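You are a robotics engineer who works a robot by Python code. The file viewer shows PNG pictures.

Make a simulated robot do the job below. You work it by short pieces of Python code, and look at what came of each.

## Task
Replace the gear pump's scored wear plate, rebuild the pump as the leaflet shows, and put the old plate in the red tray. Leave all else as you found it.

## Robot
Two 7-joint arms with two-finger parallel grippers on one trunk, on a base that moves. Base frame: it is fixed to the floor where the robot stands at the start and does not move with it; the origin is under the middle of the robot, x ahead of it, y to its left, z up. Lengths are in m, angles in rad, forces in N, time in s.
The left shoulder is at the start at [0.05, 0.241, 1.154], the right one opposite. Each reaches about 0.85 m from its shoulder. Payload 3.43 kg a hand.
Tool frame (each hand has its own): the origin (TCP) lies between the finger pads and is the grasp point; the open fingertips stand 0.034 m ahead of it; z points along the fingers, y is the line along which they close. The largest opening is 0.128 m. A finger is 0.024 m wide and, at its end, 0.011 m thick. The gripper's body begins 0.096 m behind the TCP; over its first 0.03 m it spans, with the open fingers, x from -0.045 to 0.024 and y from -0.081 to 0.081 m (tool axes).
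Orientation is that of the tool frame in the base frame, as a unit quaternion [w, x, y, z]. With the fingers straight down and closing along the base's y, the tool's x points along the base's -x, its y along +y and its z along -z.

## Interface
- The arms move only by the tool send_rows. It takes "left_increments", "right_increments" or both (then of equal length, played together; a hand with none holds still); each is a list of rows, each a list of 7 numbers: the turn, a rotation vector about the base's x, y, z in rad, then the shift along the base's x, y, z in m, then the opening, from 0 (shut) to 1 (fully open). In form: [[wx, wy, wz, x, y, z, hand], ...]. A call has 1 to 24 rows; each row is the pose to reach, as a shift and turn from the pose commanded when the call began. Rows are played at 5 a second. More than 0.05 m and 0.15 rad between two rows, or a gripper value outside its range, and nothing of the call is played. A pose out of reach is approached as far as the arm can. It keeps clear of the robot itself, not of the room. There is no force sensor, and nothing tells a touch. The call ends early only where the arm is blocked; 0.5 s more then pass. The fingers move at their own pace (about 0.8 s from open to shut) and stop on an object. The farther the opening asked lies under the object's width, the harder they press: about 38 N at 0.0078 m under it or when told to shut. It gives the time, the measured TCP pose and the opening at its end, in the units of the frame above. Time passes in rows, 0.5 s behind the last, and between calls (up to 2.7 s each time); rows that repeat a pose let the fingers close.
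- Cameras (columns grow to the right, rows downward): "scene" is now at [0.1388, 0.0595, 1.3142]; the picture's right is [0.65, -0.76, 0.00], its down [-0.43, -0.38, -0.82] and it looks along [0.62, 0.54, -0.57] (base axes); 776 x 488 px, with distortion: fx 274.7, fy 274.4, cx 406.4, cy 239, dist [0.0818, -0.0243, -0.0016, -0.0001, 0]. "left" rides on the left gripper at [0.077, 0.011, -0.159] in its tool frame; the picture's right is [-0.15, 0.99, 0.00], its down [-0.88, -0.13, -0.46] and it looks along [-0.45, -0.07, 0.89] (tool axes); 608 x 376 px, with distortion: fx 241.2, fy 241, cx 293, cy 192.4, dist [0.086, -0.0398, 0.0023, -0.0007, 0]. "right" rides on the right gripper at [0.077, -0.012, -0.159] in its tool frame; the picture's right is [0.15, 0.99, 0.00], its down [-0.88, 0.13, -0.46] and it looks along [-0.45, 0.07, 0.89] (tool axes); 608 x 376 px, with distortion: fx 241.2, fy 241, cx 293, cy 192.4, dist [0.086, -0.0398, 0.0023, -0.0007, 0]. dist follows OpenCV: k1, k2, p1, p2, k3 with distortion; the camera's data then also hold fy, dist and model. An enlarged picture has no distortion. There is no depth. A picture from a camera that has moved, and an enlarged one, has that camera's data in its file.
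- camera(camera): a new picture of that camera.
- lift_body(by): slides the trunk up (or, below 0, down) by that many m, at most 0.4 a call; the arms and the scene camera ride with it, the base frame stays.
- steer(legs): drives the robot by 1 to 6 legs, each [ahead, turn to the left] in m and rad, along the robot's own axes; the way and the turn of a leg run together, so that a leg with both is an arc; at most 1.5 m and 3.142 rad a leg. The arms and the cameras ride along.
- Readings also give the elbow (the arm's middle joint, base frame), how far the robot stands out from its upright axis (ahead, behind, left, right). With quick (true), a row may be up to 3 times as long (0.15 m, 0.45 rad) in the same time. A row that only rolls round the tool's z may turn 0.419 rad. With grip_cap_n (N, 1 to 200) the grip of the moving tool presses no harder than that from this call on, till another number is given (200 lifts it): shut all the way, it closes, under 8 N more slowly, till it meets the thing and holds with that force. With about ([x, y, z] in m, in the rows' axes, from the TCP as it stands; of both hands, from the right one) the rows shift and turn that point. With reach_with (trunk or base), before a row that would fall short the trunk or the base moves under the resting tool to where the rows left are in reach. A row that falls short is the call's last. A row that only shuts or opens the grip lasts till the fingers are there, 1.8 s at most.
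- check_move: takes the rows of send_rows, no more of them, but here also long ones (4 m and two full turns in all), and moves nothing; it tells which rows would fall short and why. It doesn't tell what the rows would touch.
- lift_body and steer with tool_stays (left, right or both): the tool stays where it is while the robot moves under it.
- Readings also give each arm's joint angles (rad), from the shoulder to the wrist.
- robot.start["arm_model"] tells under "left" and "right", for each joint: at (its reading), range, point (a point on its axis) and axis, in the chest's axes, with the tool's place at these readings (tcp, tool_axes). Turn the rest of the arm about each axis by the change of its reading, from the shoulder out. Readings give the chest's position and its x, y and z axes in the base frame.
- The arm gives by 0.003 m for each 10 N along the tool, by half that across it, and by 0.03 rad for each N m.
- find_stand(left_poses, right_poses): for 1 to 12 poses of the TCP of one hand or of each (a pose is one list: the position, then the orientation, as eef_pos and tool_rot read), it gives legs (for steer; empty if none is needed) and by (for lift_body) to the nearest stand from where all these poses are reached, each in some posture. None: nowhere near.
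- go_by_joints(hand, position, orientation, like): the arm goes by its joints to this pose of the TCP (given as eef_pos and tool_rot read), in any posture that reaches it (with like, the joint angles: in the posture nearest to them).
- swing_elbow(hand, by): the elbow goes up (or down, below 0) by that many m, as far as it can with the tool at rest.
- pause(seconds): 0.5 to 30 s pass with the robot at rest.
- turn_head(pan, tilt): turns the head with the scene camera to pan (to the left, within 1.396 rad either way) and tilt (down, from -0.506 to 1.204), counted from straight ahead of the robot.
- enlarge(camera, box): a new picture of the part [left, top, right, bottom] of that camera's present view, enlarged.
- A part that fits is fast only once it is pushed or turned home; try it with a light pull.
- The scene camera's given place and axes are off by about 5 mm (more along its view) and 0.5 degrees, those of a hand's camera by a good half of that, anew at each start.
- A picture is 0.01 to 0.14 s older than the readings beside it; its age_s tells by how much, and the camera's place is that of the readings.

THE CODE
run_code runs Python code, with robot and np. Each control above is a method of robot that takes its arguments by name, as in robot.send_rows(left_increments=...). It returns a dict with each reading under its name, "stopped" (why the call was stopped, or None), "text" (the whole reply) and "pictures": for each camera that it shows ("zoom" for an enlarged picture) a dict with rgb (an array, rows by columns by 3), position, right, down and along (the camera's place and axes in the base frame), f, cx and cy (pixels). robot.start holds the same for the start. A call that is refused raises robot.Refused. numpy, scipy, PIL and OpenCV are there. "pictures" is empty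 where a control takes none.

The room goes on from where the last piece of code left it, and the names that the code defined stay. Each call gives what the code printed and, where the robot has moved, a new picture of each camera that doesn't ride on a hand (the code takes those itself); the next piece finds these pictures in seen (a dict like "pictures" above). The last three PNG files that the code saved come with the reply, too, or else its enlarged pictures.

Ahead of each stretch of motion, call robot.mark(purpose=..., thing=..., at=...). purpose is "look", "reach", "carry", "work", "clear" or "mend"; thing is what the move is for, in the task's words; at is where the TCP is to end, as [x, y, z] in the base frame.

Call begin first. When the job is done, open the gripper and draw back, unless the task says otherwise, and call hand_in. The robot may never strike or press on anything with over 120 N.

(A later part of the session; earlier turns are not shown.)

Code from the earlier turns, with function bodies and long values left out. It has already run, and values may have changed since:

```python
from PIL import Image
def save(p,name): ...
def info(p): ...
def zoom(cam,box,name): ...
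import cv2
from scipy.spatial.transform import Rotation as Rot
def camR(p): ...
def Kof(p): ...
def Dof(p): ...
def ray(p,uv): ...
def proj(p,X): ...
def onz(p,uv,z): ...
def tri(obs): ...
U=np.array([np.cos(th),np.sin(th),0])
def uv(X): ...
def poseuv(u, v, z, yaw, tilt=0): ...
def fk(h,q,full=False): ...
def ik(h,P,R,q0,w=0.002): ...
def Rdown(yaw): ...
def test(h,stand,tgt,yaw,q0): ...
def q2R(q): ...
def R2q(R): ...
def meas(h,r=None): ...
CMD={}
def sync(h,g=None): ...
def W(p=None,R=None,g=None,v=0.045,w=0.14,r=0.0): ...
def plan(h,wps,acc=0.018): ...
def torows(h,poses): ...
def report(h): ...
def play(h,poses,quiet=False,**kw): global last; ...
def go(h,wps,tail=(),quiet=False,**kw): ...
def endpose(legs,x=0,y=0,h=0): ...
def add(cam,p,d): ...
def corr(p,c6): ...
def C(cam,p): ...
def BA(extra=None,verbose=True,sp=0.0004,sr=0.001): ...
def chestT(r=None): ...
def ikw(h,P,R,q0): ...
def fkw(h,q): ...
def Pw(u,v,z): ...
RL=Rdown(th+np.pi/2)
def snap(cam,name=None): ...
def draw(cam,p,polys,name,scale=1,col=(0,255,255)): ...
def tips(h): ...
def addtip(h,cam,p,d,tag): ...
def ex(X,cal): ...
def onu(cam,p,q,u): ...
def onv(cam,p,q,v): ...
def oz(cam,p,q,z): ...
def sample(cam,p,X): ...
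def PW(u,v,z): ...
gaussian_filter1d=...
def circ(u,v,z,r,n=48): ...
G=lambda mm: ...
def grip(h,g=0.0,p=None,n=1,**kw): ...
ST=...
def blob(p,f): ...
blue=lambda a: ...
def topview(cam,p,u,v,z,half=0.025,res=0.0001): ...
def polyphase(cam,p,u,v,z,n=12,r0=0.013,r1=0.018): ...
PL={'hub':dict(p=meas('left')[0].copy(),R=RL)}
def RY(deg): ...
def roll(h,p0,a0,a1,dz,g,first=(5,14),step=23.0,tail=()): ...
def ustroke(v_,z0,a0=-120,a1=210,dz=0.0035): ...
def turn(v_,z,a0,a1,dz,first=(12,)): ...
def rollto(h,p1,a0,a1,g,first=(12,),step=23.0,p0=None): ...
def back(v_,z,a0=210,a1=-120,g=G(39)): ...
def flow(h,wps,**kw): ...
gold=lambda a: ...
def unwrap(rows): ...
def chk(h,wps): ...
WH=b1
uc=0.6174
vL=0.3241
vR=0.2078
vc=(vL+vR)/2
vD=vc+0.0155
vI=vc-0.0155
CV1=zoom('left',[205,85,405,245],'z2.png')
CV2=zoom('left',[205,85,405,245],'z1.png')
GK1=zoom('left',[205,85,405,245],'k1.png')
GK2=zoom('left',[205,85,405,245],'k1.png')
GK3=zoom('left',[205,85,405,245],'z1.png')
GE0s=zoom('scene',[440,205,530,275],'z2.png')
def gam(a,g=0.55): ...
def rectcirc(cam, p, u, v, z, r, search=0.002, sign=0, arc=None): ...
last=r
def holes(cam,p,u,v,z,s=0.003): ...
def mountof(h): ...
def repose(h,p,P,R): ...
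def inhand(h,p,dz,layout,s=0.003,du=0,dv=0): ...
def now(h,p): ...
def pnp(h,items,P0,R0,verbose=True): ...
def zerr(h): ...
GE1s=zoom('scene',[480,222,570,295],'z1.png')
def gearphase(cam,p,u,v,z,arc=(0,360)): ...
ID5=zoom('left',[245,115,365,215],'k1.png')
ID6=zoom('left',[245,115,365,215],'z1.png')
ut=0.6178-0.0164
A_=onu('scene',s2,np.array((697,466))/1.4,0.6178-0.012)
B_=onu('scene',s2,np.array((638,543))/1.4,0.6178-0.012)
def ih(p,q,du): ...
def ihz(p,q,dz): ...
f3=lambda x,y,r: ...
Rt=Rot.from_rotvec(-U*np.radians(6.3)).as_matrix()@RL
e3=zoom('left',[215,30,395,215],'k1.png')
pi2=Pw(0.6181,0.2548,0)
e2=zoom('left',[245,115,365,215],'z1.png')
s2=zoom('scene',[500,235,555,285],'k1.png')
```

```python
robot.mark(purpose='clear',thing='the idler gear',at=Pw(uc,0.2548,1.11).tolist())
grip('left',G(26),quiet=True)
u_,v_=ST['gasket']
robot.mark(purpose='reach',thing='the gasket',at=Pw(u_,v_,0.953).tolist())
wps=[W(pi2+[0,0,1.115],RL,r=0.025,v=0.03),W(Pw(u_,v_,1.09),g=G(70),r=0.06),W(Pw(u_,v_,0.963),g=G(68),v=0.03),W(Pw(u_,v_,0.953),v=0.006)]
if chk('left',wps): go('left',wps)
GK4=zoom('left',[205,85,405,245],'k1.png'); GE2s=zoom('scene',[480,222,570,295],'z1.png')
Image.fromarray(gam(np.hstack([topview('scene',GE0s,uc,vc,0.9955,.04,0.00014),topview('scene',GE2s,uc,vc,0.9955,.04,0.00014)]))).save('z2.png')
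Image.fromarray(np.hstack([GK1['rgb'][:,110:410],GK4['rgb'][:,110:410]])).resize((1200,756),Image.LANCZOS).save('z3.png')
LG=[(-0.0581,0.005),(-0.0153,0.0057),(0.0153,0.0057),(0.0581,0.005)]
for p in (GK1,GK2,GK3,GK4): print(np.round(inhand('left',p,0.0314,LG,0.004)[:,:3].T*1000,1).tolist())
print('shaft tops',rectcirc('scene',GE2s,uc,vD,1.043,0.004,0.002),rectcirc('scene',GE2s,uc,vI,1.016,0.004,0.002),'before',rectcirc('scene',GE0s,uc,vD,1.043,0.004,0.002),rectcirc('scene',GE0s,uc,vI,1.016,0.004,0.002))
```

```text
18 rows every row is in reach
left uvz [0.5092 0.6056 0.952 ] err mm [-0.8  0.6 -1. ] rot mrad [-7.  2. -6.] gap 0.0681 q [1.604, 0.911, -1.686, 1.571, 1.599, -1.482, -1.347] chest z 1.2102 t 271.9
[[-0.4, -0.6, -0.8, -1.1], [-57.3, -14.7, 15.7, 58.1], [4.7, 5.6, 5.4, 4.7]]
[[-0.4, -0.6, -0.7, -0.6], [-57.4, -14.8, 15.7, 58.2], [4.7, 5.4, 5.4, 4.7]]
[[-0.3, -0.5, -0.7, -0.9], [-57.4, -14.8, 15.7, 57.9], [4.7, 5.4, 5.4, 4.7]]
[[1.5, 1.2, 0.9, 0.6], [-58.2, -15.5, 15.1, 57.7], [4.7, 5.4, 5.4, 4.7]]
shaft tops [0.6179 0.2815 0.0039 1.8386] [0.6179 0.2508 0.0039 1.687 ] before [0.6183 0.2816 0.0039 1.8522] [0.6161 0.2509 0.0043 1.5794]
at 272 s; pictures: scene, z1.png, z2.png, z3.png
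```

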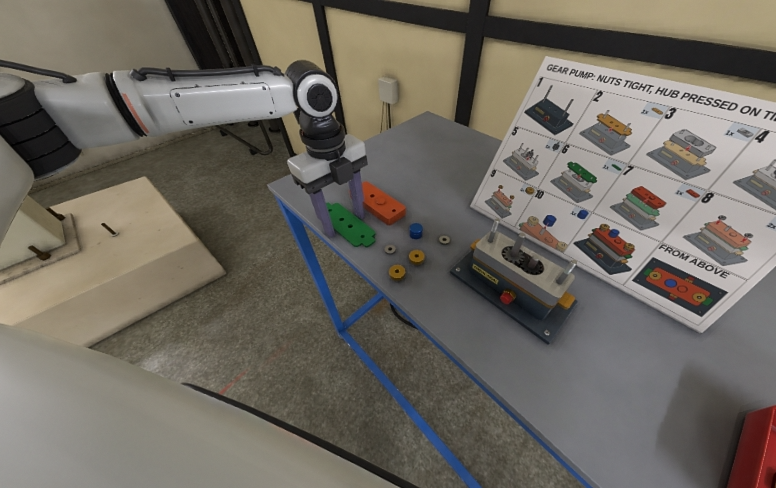

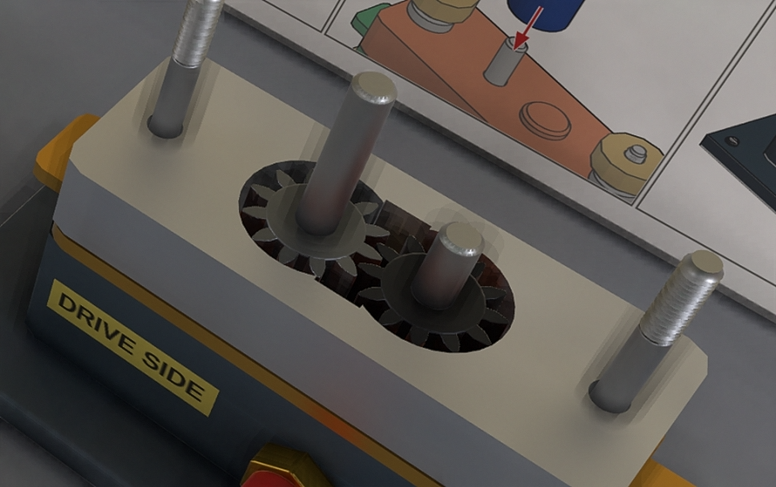

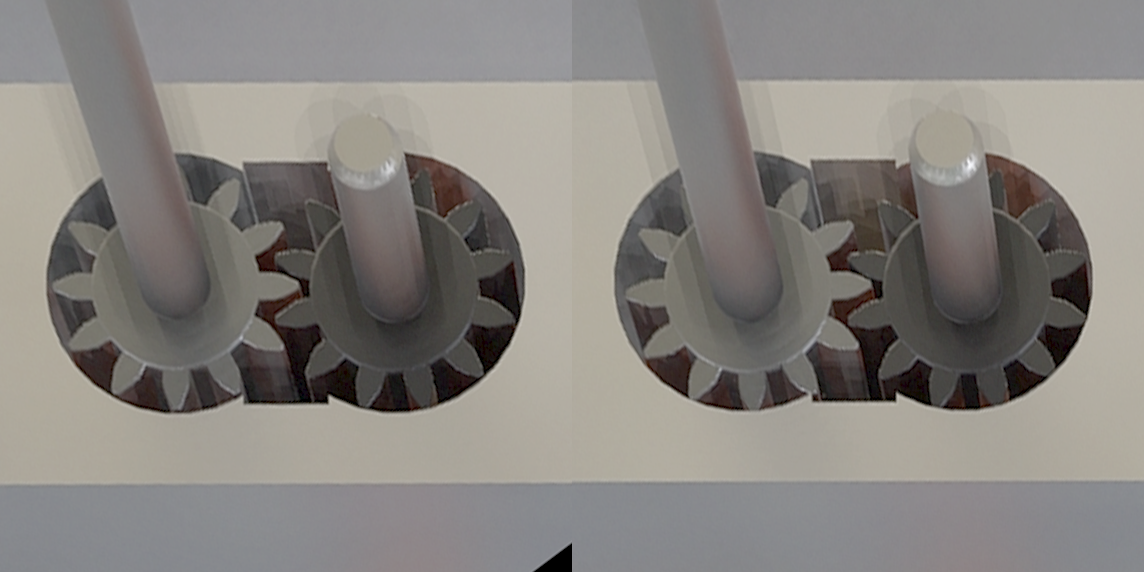

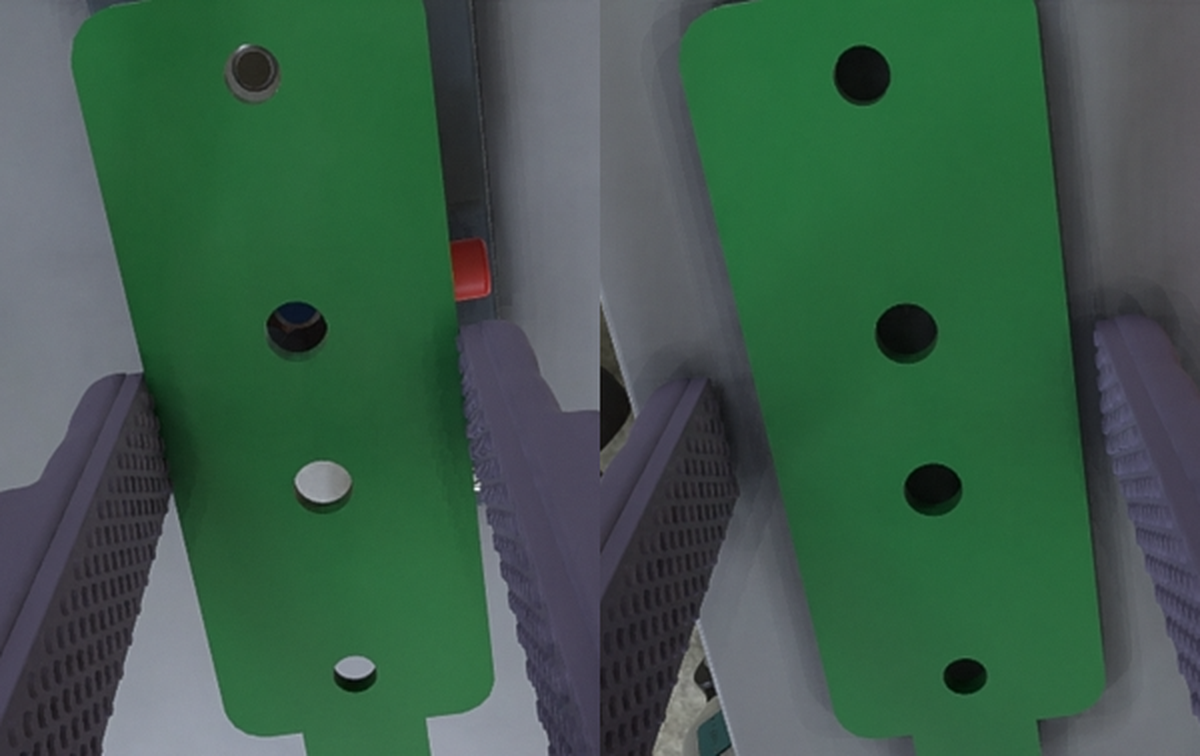

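```python
robot.mark(purpose='carry',thing='the gasket, onto the housing',at=Pw(uc,vc,1.032).tolist())
p=CMD['left']['p']+Pw(0.0016,-0.0004,0.0003)
grip('left',0.0,p=p)
go('left',[W(p+[0,0,0.015],v=0.008)],quiet=True); assert last['left_finger_gap']>0.053
go('left',[W(p+[0,0,0.16],r=0.07),W(Pw(uc+0.0005,vc,1.11),r=0.012),W(Pw(uc+0.0005,vc,1.086),v=0.01)])
GK5=zoom('left',[205,85,405,245],'z2.png'); e1=zoom('left',[250,78,315,122],'z1.png'); s2=zoom('scene',[470,175,620,300],'z3.png')
print(np.round(inhand('left',GK5,0.0310,LG,0.004)[:,:3].T*1000,1).tolist())
zt_=CMD['left']['p'][2]-0.0310; q=now('left',e1)
print('near hole',rectcirc('left',q,uc,vL,zt_,0.0048,0.003),'stud',rectcirc('left',q,uc,vL,1.045,0.003,0.003))
print('holes',np.array([rectcirc('left',now('left',GK5),uc,vc+d,zt_,rr,0.003) for d,rr in LG]))
print('scene',np.array([rectcirc('scene',s2,uc,vc+d,zt_,rr,0.003) for d,rr in (LG[0],LG[3])]))
```

```text
left uvz [0.5088 0.6041 0.9533] err mm [-2.8 -0.5  0. ] rot mrad [-6. -2. -6.] gap 0.0547 q [1.602, 0.908, -1.684, 1.571, 1.595, -1.48, -1.344] chest z 1.2102 t 272.9
left uvz [0.618  0.265  1.0849] err mm [ 0.1 -0.9 -1.1] rot mrad [-3. -3. -6.] gap 0.0547 q [1.84, 0.031, -1.583, 1.276, 1.831, -1.641, -0.75] chest z 1.2107 t 277.0
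[[-0.3, -0.7, -0.9, -1.4], [-57.8, -15.1, 15.4, 58.1], [4.7, 5.6, 5.4, 4.7]]
near hole [0.6167 0.3241 0.0045 2.6994] stud [0.6164 0.3243 0.0033 2.2608]
holes [[0.6176 0.2082 0.0047 2.3908]
 [0.6172 0.2509 0.0056 2.5387]
 [0.617  0.2813 0.0054 2.2989]
 [0.6165 0.3241 0.0047 1.847 ]]
scene [[0.6154 0.2089 0.0047 2.2411]
 [0.6158 0.3241 0.0047 2.1907]]
at 277 s; pictures: scene, z2.png, z1.png, z3.png
```

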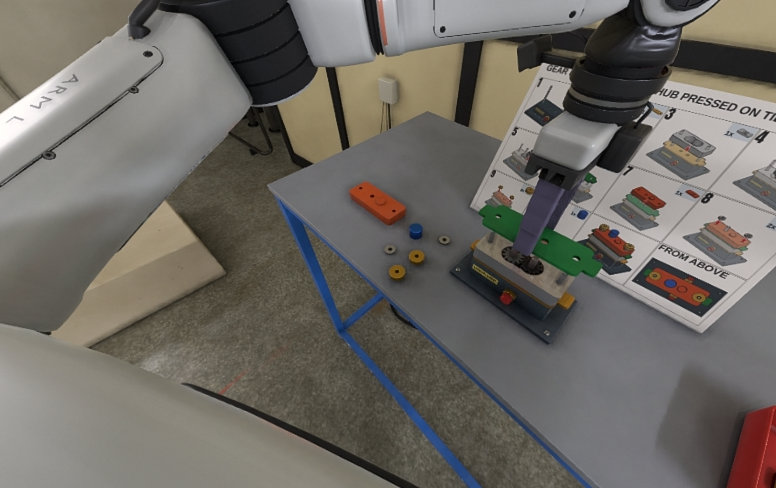

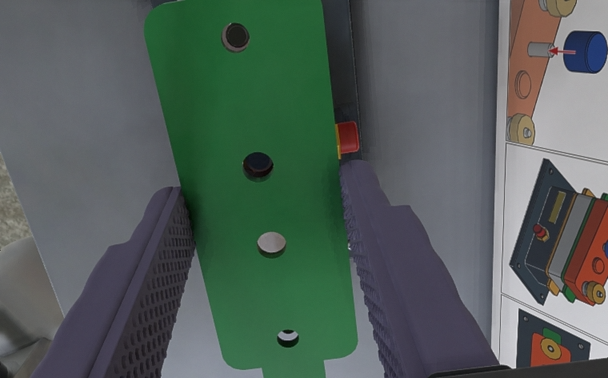

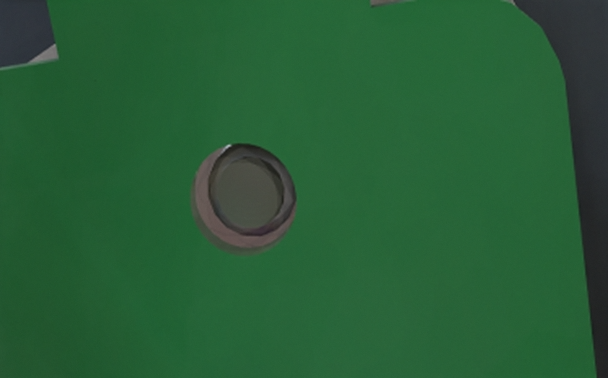

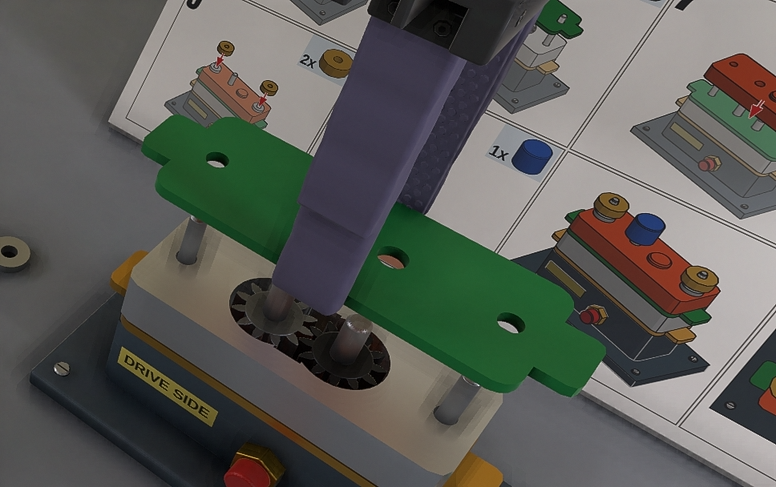

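```python
def edgeline(cam,q,u0,vs,z,w=0.006):
    us=np.arange(u0-w,u0+w,0.00005); im=sample(cam,q,PW(us[None,:],vs[:,None],z)).astype(float)
    g=np.linalg.norm(gaussian_filter1d(gaussian_filter1d(im,4,axis=1,order=1),2,axis=0),axis=2); e=us[np.argmax(g,1)]
    k=np.ones(len(vs),bool)
    for _ in range(4):
        c=np.polyfit(vs[k]-vc,e[k],1); r=e-np.polyval(c,vs-vc); k=np.abs(r)<max(2*np.std(r[k]),1e-4)
    return round(-c[0]*1000,1),round(c[1],4),round(np.std(r[k])*1000,2),k.sum()
vs=np.arange(0.20,0.33,0.001)
for nm,q in dict(removal=repose('left',GK1,Pw(uc,vc,1.095),RL),nowp=now('left',GK5)).items():
    print(nm,'leaflet',edgeline('left',q,0.746,vs,0.918,0.005),'flange',edgeline('left',q,0.668,np.arange(0.275,0.345,0.001),0.926,0.003))
for nm,p in dict(removal=GK1,nowp=GK5).items():
    q=repose('left',p,Pw(uc,vc,1.0),RL); vv=np.r_[np.arange(0.21,0.235,0.001),np.arange(0.285,0.325,0.001)]
    print(nm,'gasket edges',edgeline('left',q,uc+0.0275,vv,0.969,0.003),edgeline('left',q,uc-0.0285,vv,0.969,0.003))
```

```text
removal leaflet (np.float64(4.7), np.float64(0.7437), np.float64(0.04), np.int64(98)) flange (np.float64(6.7), np.float64(0.6655), np.float64(0.05), np.int64(64))
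nowp leaflet (np.float64(6.3), np.float64(0.7453), np.float64(0.05), np.int64(116)) flange (np.float64(27.4), np.float64(0.6674), np.float64(0.36), np.int64(70))
removal gasket edges (np.float64(4.0), np.float64(0.6446), np.float64(0.02), np.int64(65)) (np.float64(3.9), np.float64(0.5889), np.float64(0.02), np.int64(66))
nowp gasket edges (np.float64(6.5), np.float64(0.6446), np.float64(0.02), np.int64(59)) (np.float64(8.4), np.float64(0.5886), np.float64(0.02), np.int64(64))
at 277 s; pictures: none, as the robot has not moved
```

```python
pg=Pw(uc+0.0003,vc,0)
go('left',[W(pg+[0,0,1.069],v=0.0035)])
GK6=zoom('left',[205,85,405,245],'z1.png'); s2=zoom('scene',[470,175,620,300],'z2.png')
```

```text
left uvz [0.6158 0.2661 1.0678] err mm [-1.9  0.1 -1.2] rot mrad [-3. -3. -6.] gap 0.0547 q [1.812, 0.038, -1.597, 1.297, 1.808, -1.614, -0.742] chest z 1.2107 t 278.3
at 278 s; pictures: scene, z1.png, z2.png
```

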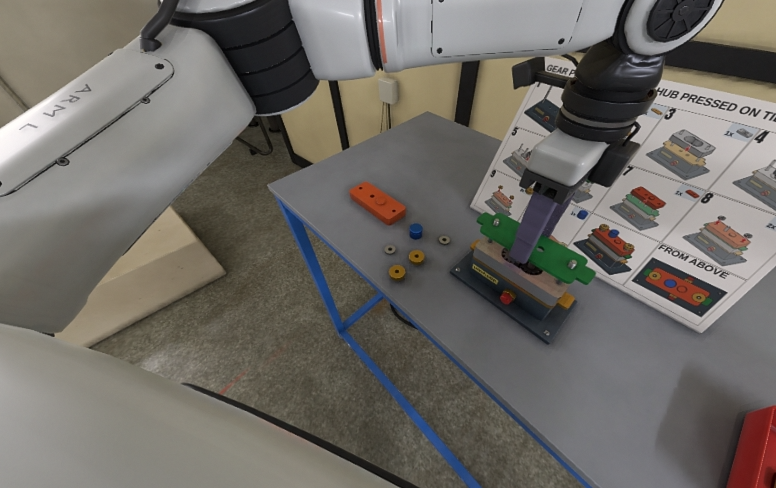

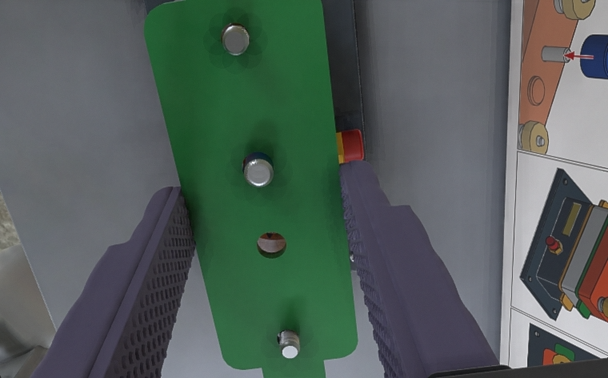

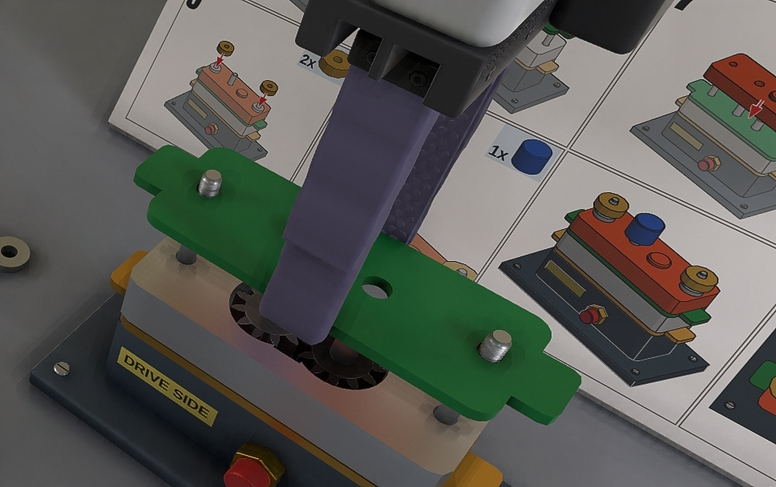

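```python
pg=pg+0.0003*U
go('left',[W(pg+[0,0,1.056],v=0.008),W(pg+[0,0,1.044],v=0.004),W(pg+[0,0,1.0328],v=0.005)])
GK7=zoom('left',[205,85,405,245],'z1.png'); s2=zoom('scene',[470,205,600,310],'z2.png')
```

```text
left uvz [0.6173 0.2658 1.0325] err mm [-0.7 -0.2 -0.3] rot mrad [-3. -3. -6.] gap 0.0547 q [1.749, 0.044, -1.627, 1.325, 1.756, -1.564, -0.728] chest z 1.2107 t 280.2
at 280 s; pictures: scene, z1.png, z2.png
```

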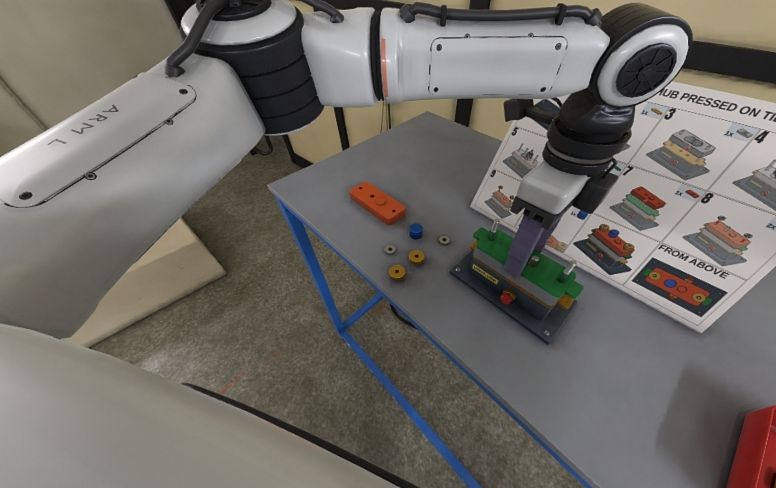

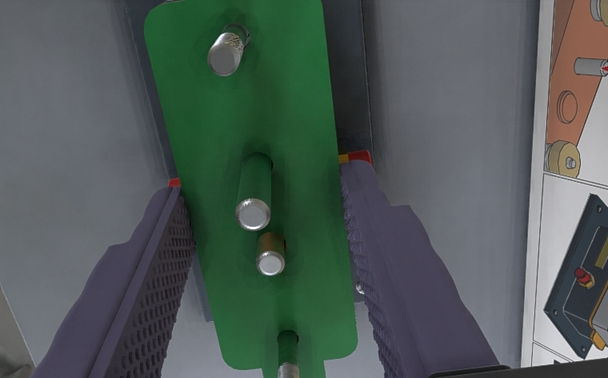

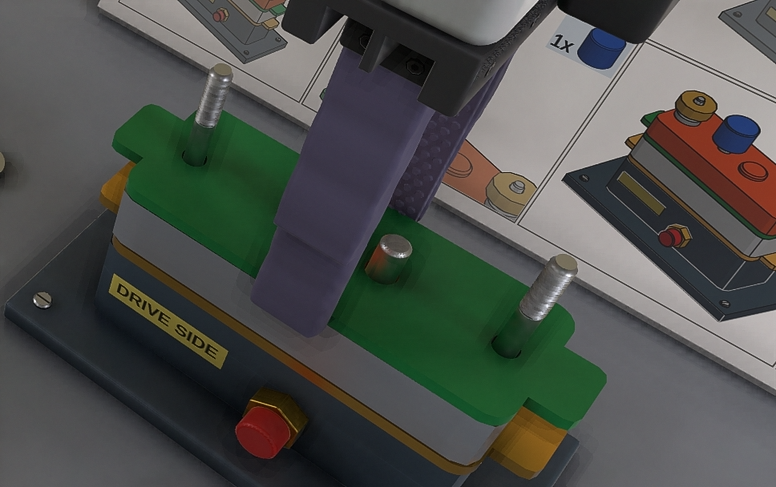

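```python
robot.mark(purpose='clear',thing='the gasket',at=Pw(uc,vc,1.11).tolist())
grip('left',G(70),quiet=True)
u_,v_=ST['cover']
robot.mark(purpose='reach',thing='the cover',at=Pw(u_,v_,0.956).tolist())
wps=[W(pg+[0,0,1.115],r=0.03,v=0.035),W(Pw(u_+0.0008,v_,1.10),g=G(72),r=0.06),W(Pw(u_+0.0008,v_,0.956),v=0.03)]
if chk('left',wps): go('left',wps)
CV3=zoom('left',[205,85,405,245],'k1.png'); s2=zoom('scene',[470,205,600,310],'z1.png')
Image.fromarray(np.hstack([CV1['rgb'][:,110:410],CV3['rgb'][:,110:410]])).resize((1200,756),Image.LANCZOS).save('z2.png')
LC=[(-0.0581,0.0045),(0.0153,0.0054),(0.0581,0.0045)]
for p in (CV1,CV2,CV3): print(np.round(inhand('left',p,0.0183,LC,0.004)[:,:3].T*1000,1).tolist())
```

```text
16 rows every row is in reach
left uvz [0.5998 0.6051 0.9546] err mm [-1.   0.1 -1.4] rot mrad [-3.  0. -0.] gap 0.0721 q [1.576, 0.593, -1.674, 1.114, 1.621, -1.484, -1.48] chest z 1.2161 t 284.6
[[-0.5, -0.8, -0.9], [-58.5, 14.8, 57.6], [4.4, 5.4, 4.5]]
[[-0.6, -0.8, -0.9], [-58.4, 14.9, 57.6], [4.4, 5.4, 4.5]]
[[-1.2, -1.5, -1.7], [-59.0, 14.5, 57.4], [4.5, 5.4, 4.5]]
at 285 s; pictures: scene, k1.png, z1.png, z2.png
```

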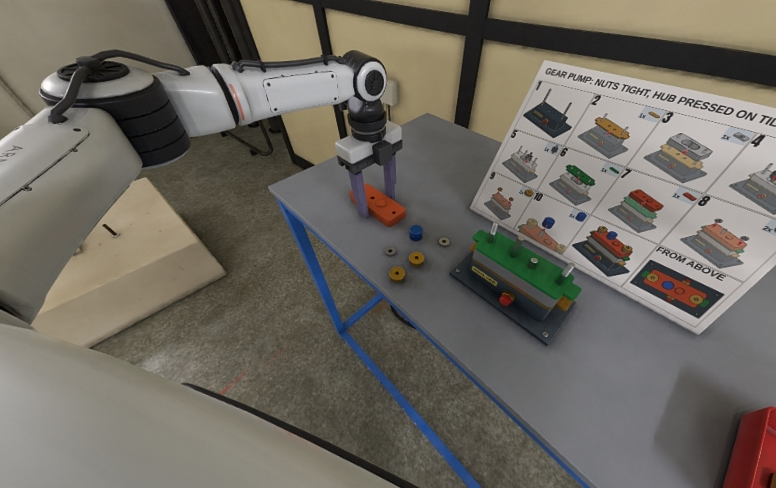

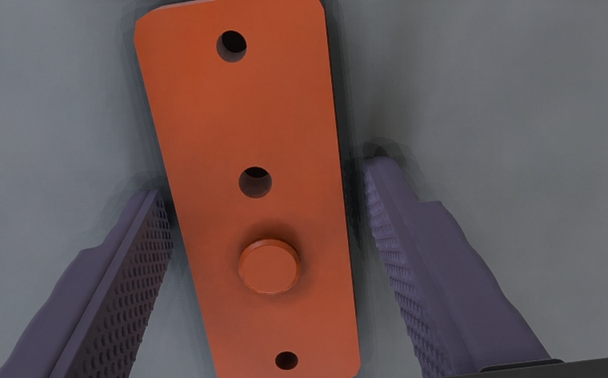

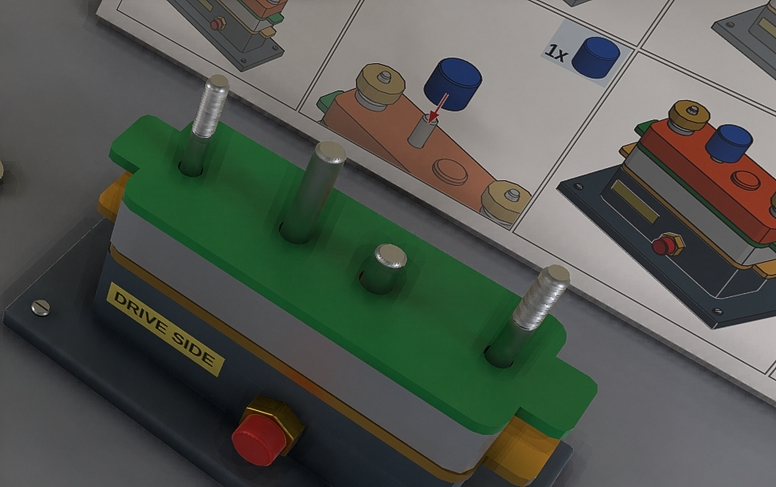

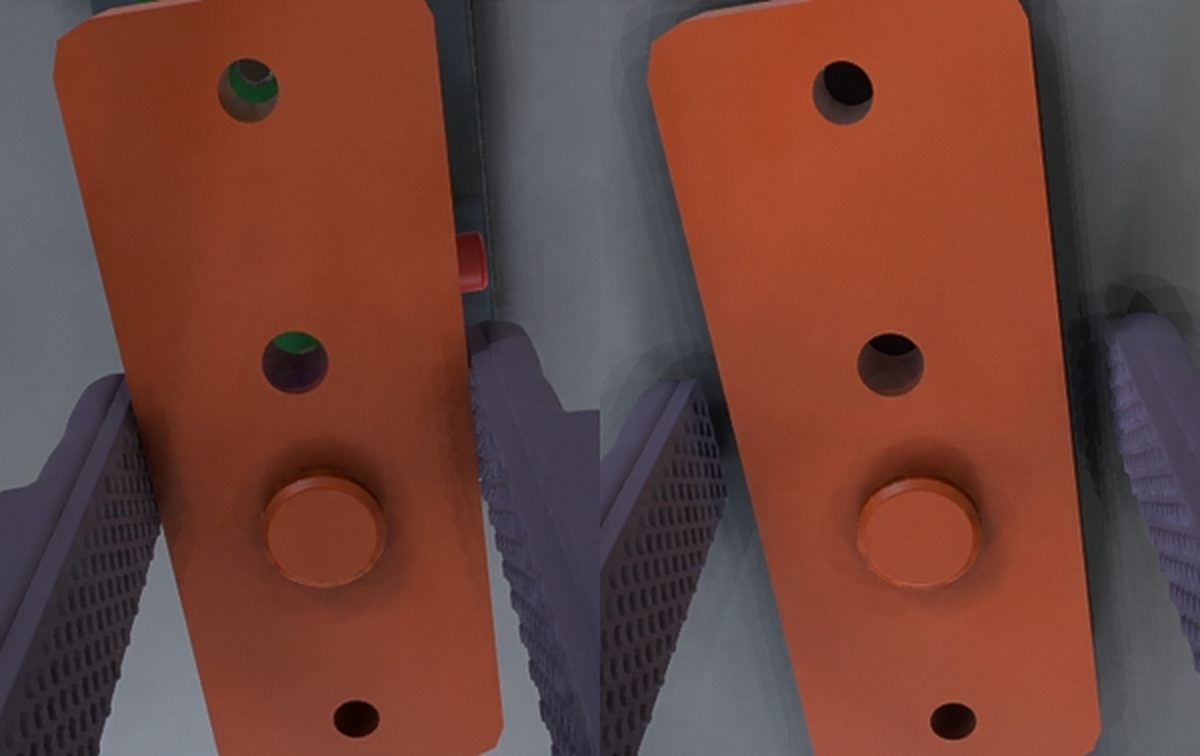

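```python
robot.mark(purpose='carry',thing='the cover, onto the gasket',at=Pw(uc,vc,1.039).tolist())
p=CMD['left']['p']+Pw(-0.0004,-0.0002,0)
grip('left',0.0,p=p,quiet=True)
pc=Pw(uc+0.0008,vc+0.0005,0)
go('left',[W(p+[0,0,0.015],v=0.012),W(p+[0,0,0.16],r=0.07),W(pc+[0,0,1.115],r=0.012),W(pc+[0,0,1.088],v=0.01)])
CV4=zoom('left',[205,85,405,245],'z2.png'); e1=zoom('left',[250,82,315,126],'k1.png'); s2=zoom('scene',[470,175,620,300],'z3.png')
print(np.round(inhand('left',CV4,0.0180,LC,0.004)[:,:3].T*1000,1).tolist())
zt_=CMD['left']['p'][2]-0.0180; q=now('left',e1)
nh=rectcirc('left',q,uc,vL,zt_,0.0045,0.003); print('near hole',nh,'stud',rectcirc('left',q,nh[0],nh[1],1.0435,0.004,0.002,arc=(160,330)),rectcirc('left',q,nh[0],nh[1],1.045,0.003,0.002,arc=(160,330)))
for nm,qq in dict(removal=repose('left',CV1,Pw(uc,vc,1.10),RL),nowp=now('left',CV4)).items():
    print(nm,'leaflet',edgeline('left',qq,0.746,vs,0.918,0.005))
for nm,pp in dict(removal=CV1,nowp=CV4).items():
    qq=repose('left',pp,Pw(uc,vc,1.0),RL); print(nm,'edges',edgeline('left',qq,uc+0.0275,vv,0.982,0.003),edgeline('left',qq,uc-0.0285,vv,0.982,0.003))
q2=dict(q); q2['rgb']=gam(q['rgb'],0.6)
draw('left',q2,[circ(nh[0],nh[1],zt_-z,0.0045) for z in (0,0.02)]+[circ(nh[0],nh[1],1.045,0.003),circ(nh[0],nh[1],1.0435,0.004)],'z1.png',2)
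```

```text
left uvz [0.6185 0.2649 1.0881] err mm [ 0.3 -1.5  0.1] rot mrad [-3.  0. -0.] gap 0.0556 q [1.833, 0.028, -1.566, 1.265, 1.819, -1.658, -0.749] chest z 1.2117 t 289.4
[[-0.5, -0.8, -0.9], [-58.5, 14.9, 57.5], [4.4, 5.4, 4.5]]
near hole [0.6173 0.3239 0.0045 3.3387] stud [0.6166 0.3228 0.0043 2.945 ] [0.6166 0.3235 0.0033 2.692 ]
removal leaflet (np.float64(2.0), np.float64(0.7436), np.float64(0.08), np.int64(92))
nowp leaflet (np.float64(4.3), np.float64(0.744), np.float64(0.07), np.int64(92))
removal edges (np.float64(1.5), np.float64(0.6447), np.float64(0.02), np.int64(66)) (np.float64(2.7), np.float64(0.5888), np.float64(0.02), np.int64(66))
nowp edges (np.float64(3.1), np.float64(0.6447), np.float64(0.02), np.int64(66)) (np.float64(3.5), np.float64(0.5888), np.float64(0.02), np.int64(66))
at 289 s; pictures: scene, k1.png, z3.png, z1.png
```

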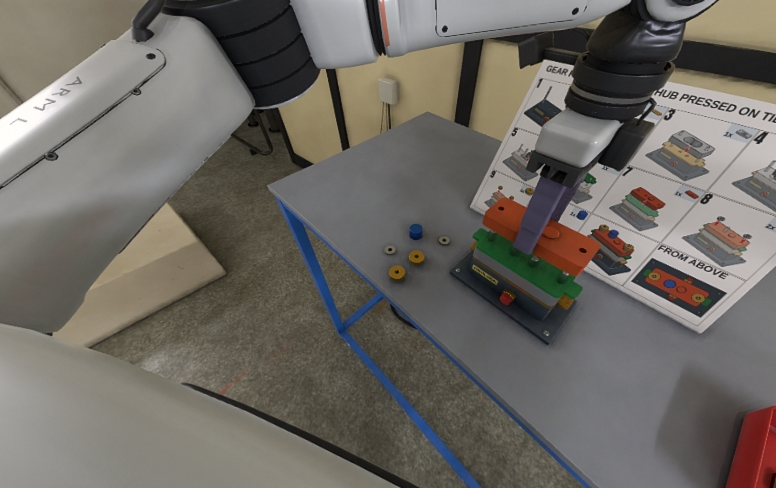

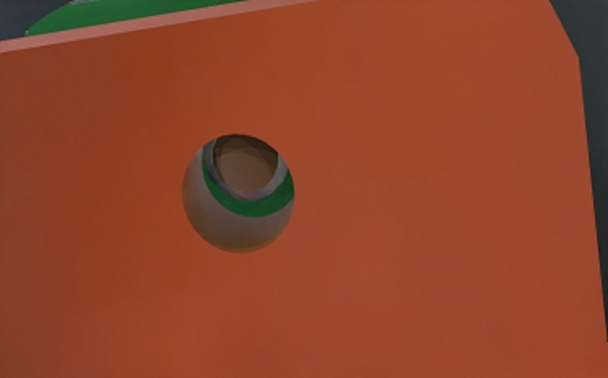

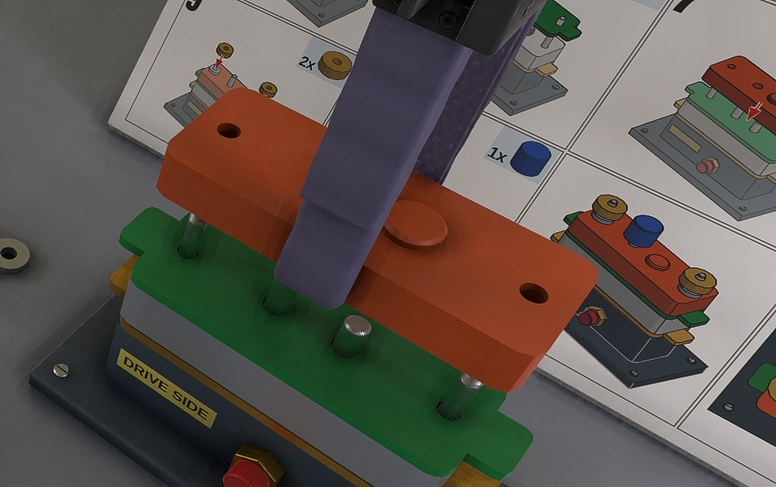

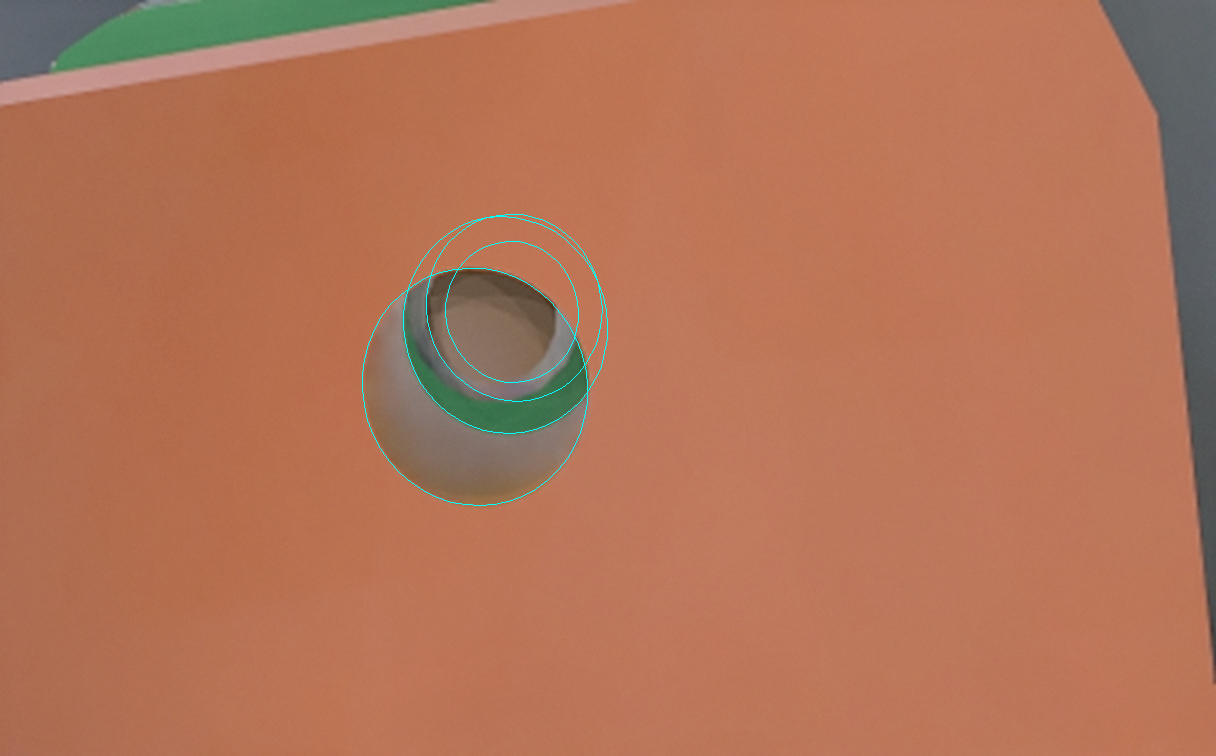

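```python
pc=pc+Pw(-0.0007,-0.0001,0)
go('left',[W(pc+[0,0,1.0865],v=0.002),W(pc+[0,0,1.075],v=0.0035)])
if zerr('left')<0.0015:
    go('left',[W(pc+[0,0,1.058],v=0.008),W(pc+[0,0,1.049],v=0.004)])
    if zerr('left')<0.0015: go('left',[W(pc+[0,0,1.039],v=0.005)])
CV5=zoom('left',[205,85,405,245],'z1.png'); s2=zoom('scene',[470,205,600,310],'z2.png')
print(np.round(inhand('left',CV5,0.0180,[(0.0,0.0105)],0.004,dv=-0.0155)[:,:3].T*1000,1).tolist(),np.round(inhand('left',CV4,0.0180,[(0.0,0.0105)],0.004,dv=-0.0155)[:,:3].T*1000,1).tolist())
```

```text
left uvz [0.6174 0.2656 1.074 ] err mm [-0.1 -0.7 -1. ] rot mrad [-3.  0. -0.] gap 0.0556 q [1.808, 0.033, -1.576, 1.286, 1.799, -1.637, -0.738] chest z 1.2117 t 290.8
left uvz [0.6185 0.2668 1.0467] err mm [ 1.   0.4 -2.3] rot mrad [-3.  0. -0.] gap 0.0556 q [1.77, 0.038, -1.613, 1.312, 1.772, -1.587, -0.726] chest z 1.2136 t 292.1
left uvz [0.6167 0.2665 1.0403] err mm [-0.8  0.2  1.3] rot mrad [-3.  0. -0.] gap 0.0556 q [1.754, 0.044, -1.62, 1.323, 1.759, -1.574, -0.723] chest z 1.2137 t 293.2
[[-0.7], [-16.8], [10.8]] [[-0.7], [-16.8], [10.8]]
at 293 s; pictures: scene, z1.png, z2.png
```

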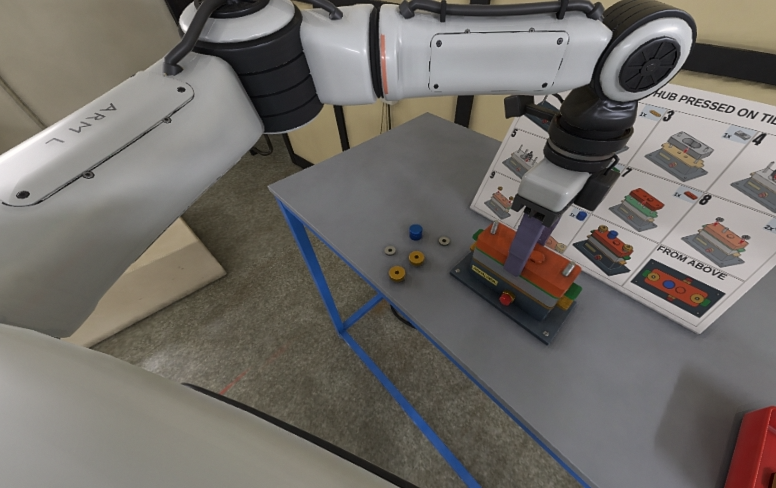

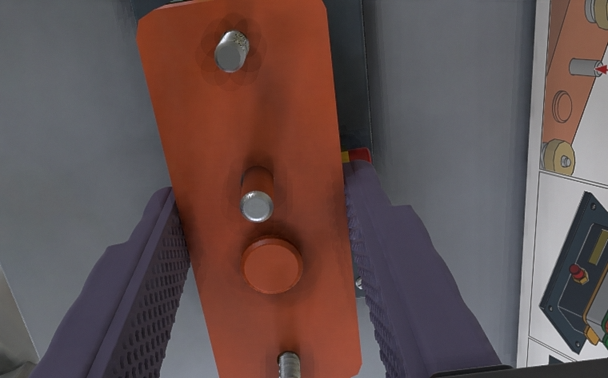

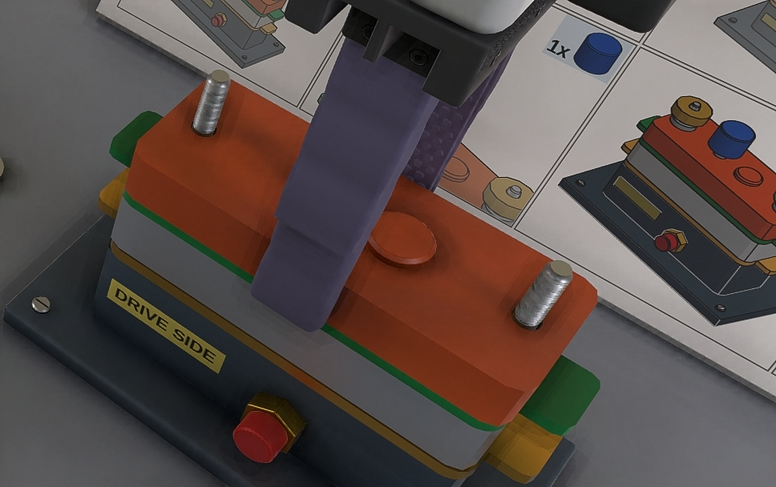

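```python
robot.mark(purpose='clear',thing='the cover',at=Pw(uc,vc,1.11).tolist())
grip('left',G(70),quiet=True)
for n in ('washR','washL','nutR','nutL','hub'): print(n,uv(PL[n]['p']))
u_,v_=0.5262,0.4806
robot.mark(purpose='reach',thing='the right washer',at=Pw(u_,v_,0.953).tolist())
wps=[W(pc+[0,0,1.11],r=0.03,v=0.035),W(Pw(u_,v_,1.08),g=G(36),r=0.05),W(Pw(u_,v_,0.963),g=G(34),v=0.03),W(Pw(u_,v_,0.9528),v=0.006)]
if chk('left',wps): go('left',wps)
w1=zoom('left',[240,125,360,225],'z1.png'); s2=zoom('scene',[470,205,600,310],'z2.png')
print(inhand('left',WH,0.0308,[(0,0.0044)]),inhand('left',WH,0.0308,[(0,0.011)]))
print(inhand('left',w1,0.0305,[(0,0.0044)],0.004),inhand('left',w1,0.0305,[(0,0.011)],0.004))
```

```text
washR [0.5266 0.4812 0.9524]
washL [0.6241 0.4195 0.9525]
nutR [0.493  0.4252 0.9574]
nutL [0.5458 0.425  0.9605]
hub [0.5952 0.4742 0.954 ]
14 rows every row is in reach
left uvz [0.5258 0.4796 0.9515] err mm [-0.4 -1.  -1.3] rot mrad [-2. -1. -0.] gap 0.034 q [1.599, 0.717, -1.693, 1.747, 1.574, -1.466, -0.972] chest z 1.216 t 297.3
[[-0.0008 -0.0007  0.0044  3.8526]] [[-0.0008 -0.0007  0.011   2.8942]]
[[0.0002 0.0003 0.0044 4.8116]] [[0.0002 0.0003 0.011  4.3392]]
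at 297 s; pictures: scene, z1.png, z2.png
```

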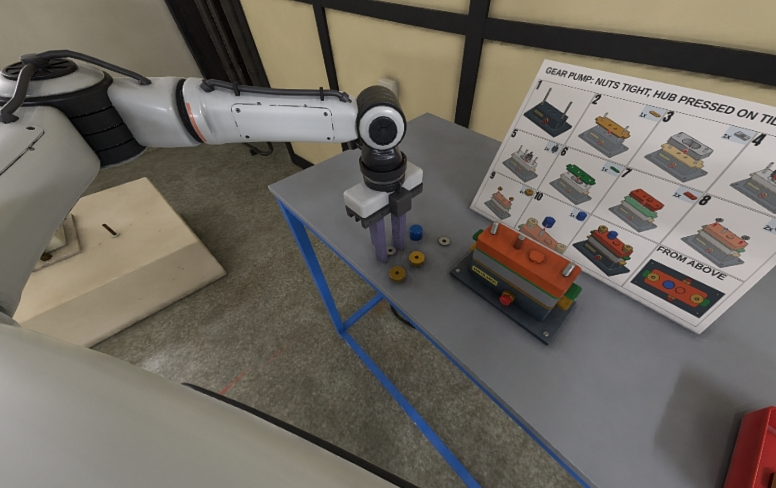

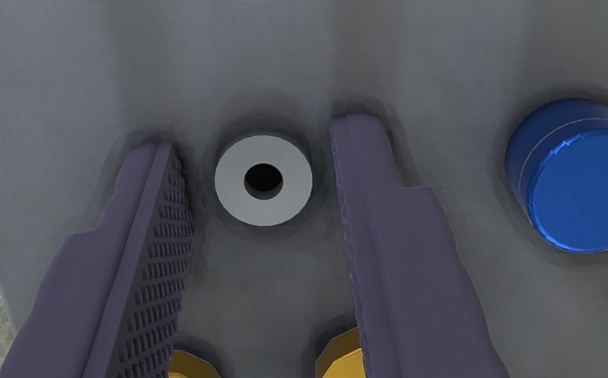

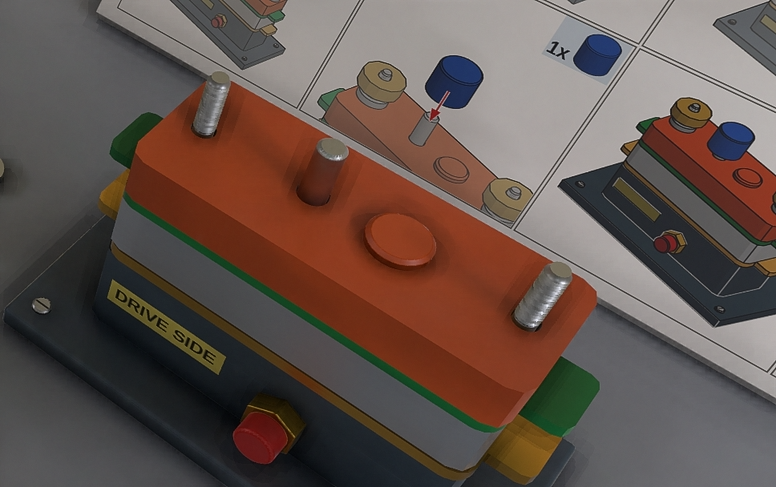

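```python
robot.mark(purpose='carry',thing='the right washer, onto its stud',at=Pw(uc,vR,1.056).tolist())
p=CMD['left']['p']+Pw(0.0008,0.0009,0.0002)
grip('left',0.0,p=p,quiet=True); assert 0.019<last['left_finger_gap']<0.023
pw=Pw(uc+0.0006,vR+0.0004,0)
go('left',[W(p+[0,0,0.015],v=0.012),W(p+[0,0,0.155],r=0.06),W(pw+[0,0,1.108],r=0.012),W(pw+[0,0,1.0835],v=0.01)])
def washcheck(v_):
    e1=zoom('left',[262,150,327,195],'k1.png'); s2=zoom('scene',[470,195,600,300],'z2.png')
    zt_=CMD['left']['p'][2]-0.0305; q=now('left',e1)
    nh=rectcirc('left',q,uc,v_,zt_,0.011,0.003); print('washer',nh,'hole',rectcirc('left',q,nh[0],nh[1],zt_,0.0044,0.001))
    q2=dict(q); q2['rgb']=gam(q['rgb'],0.6)
    draw('left',q2,[circ(nh[0],nh[1],zt_-z,0.0044) for z in (0,0.005)]+[circ(nh[0],nh[1],1.045,0.003),circ(nh[0],nh[1],1.0435,0.004)],'z1.png',2)
    return nh,q
nh,q=washcheck(vR)
w2=zoom('left',[215,30,395,215],'z3.png')
Pn,Rn=pnp('left',[(w2,['shD','stL','sFR'])],CMD['left']['p'],CMD['left']['R'])
```

```text
left uvz [0.6173 0.2057 1.0819] err mm [-0.7 -2.5 -1.6] rot mrad [ 0.  0. -3.] gap 0.0209 q [1.841, -0.12, -1.58, 1.192, 1.836, -1.632, -0.681] chest z 1.2132 t 301.2
washer [0.6173 0.2083 0.011  2.4097] hole [0.6173 0.2082 0.0046 4.108 ]
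pnp [0.6173 0.2084 1.0899] d mm [-0.7  0.2  6.4] rot [ 19.1  -6.1 -27.8] res [-8.2  7.2  6.8 -5.3  1.1 -1.5]
at 301 s; pictures: scene, z2.png, z1.png, z3.png
```

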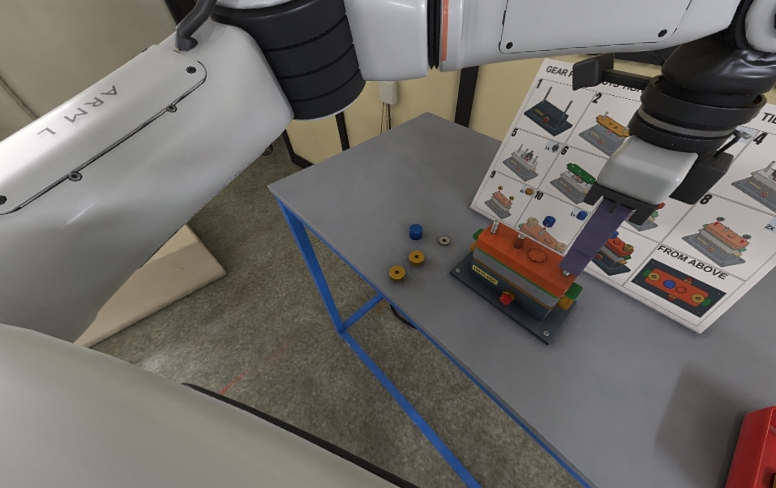

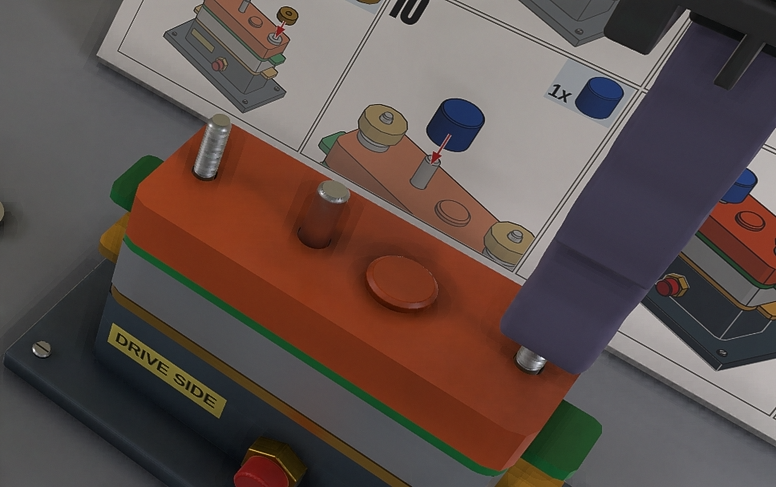

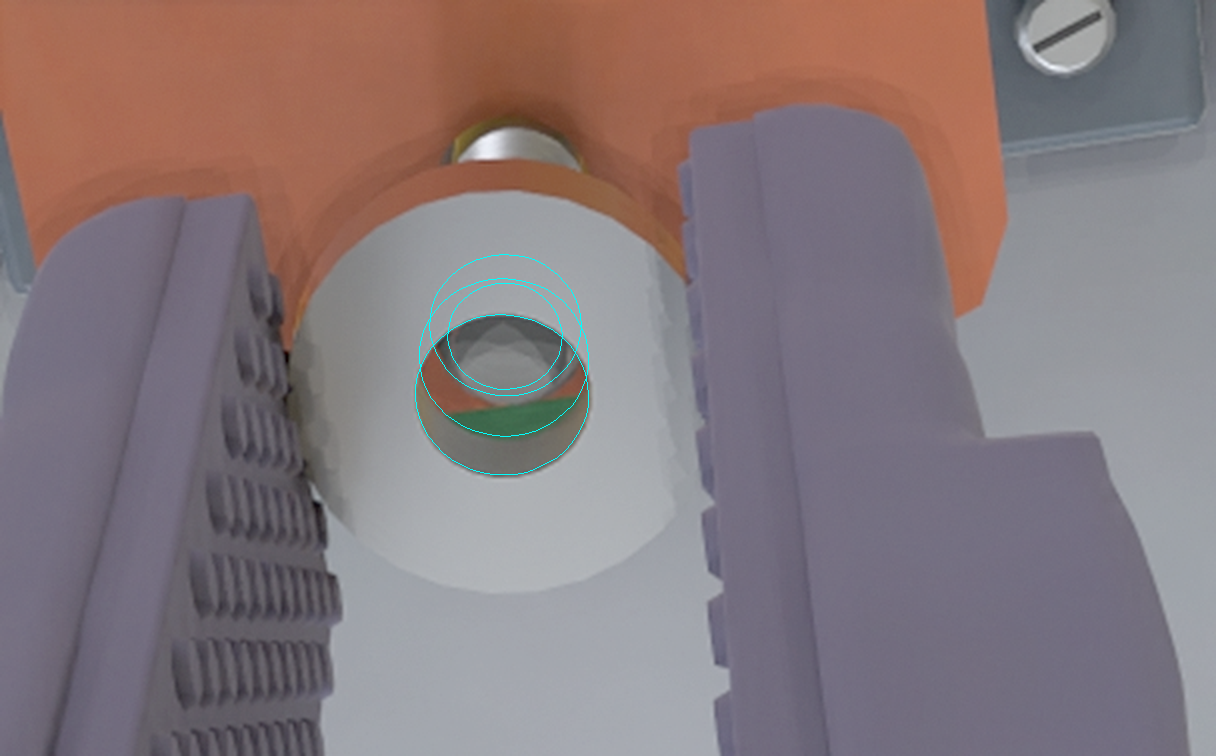

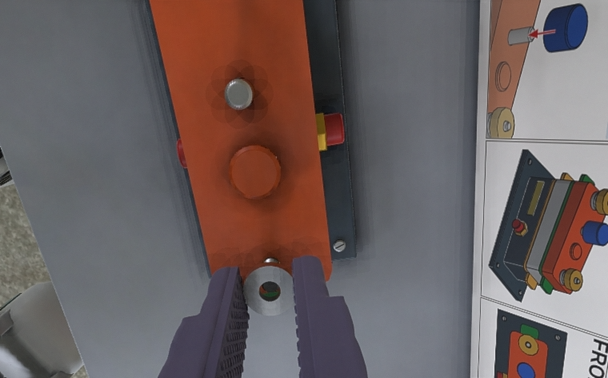

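```python
pw=pw+Pw(0,-0.0002,0)
go('left',[W(pw+[0,0,1.072],v=0.0035)])
w2=zoom('left',[240,125,360,225],'z1.png'); c=inhand('left',w2,0.0305,[(0,0.011)]); print(c)
if zerr('left')<0.0015 and abs(c[0,1]-0.0001)<0.0005:
    go('left',[W(pw+[0,0,1.0568],v=0.006)])
    w2=zoom('left',[240,125,360,225],'z2.png'); print(inhand('left',w2,0.0305,[(0,0.011)]))
```

```text
left uvz [0.6176 0.2082 1.0708] err mm [-0.4  0.2 -1.2] rot mrad [ 0.  0. -3.] gap 0.0209 q [1.82, -0.119, -1.59, 1.201, 1.82, -1.616, -0.679] chest z 1.2132 t 302.4
[[-0.0007  0.0001  0.011   2.6948]]
left uvz [0.6164 0.2063 1.0564] err mm [-1.6 -1.7 -0.4] rot mrad [ 0.  0. -5.] gap 0.0209 q [1.796, -0.115, -1.602, 1.222, 1.799, -1.593, -0.667] chest z 1.2132 t 303.4
[[-0.0008  0.0001  0.011   2.592 ]]
at 303 s; pictures: scene, z1.png, z2.png
```

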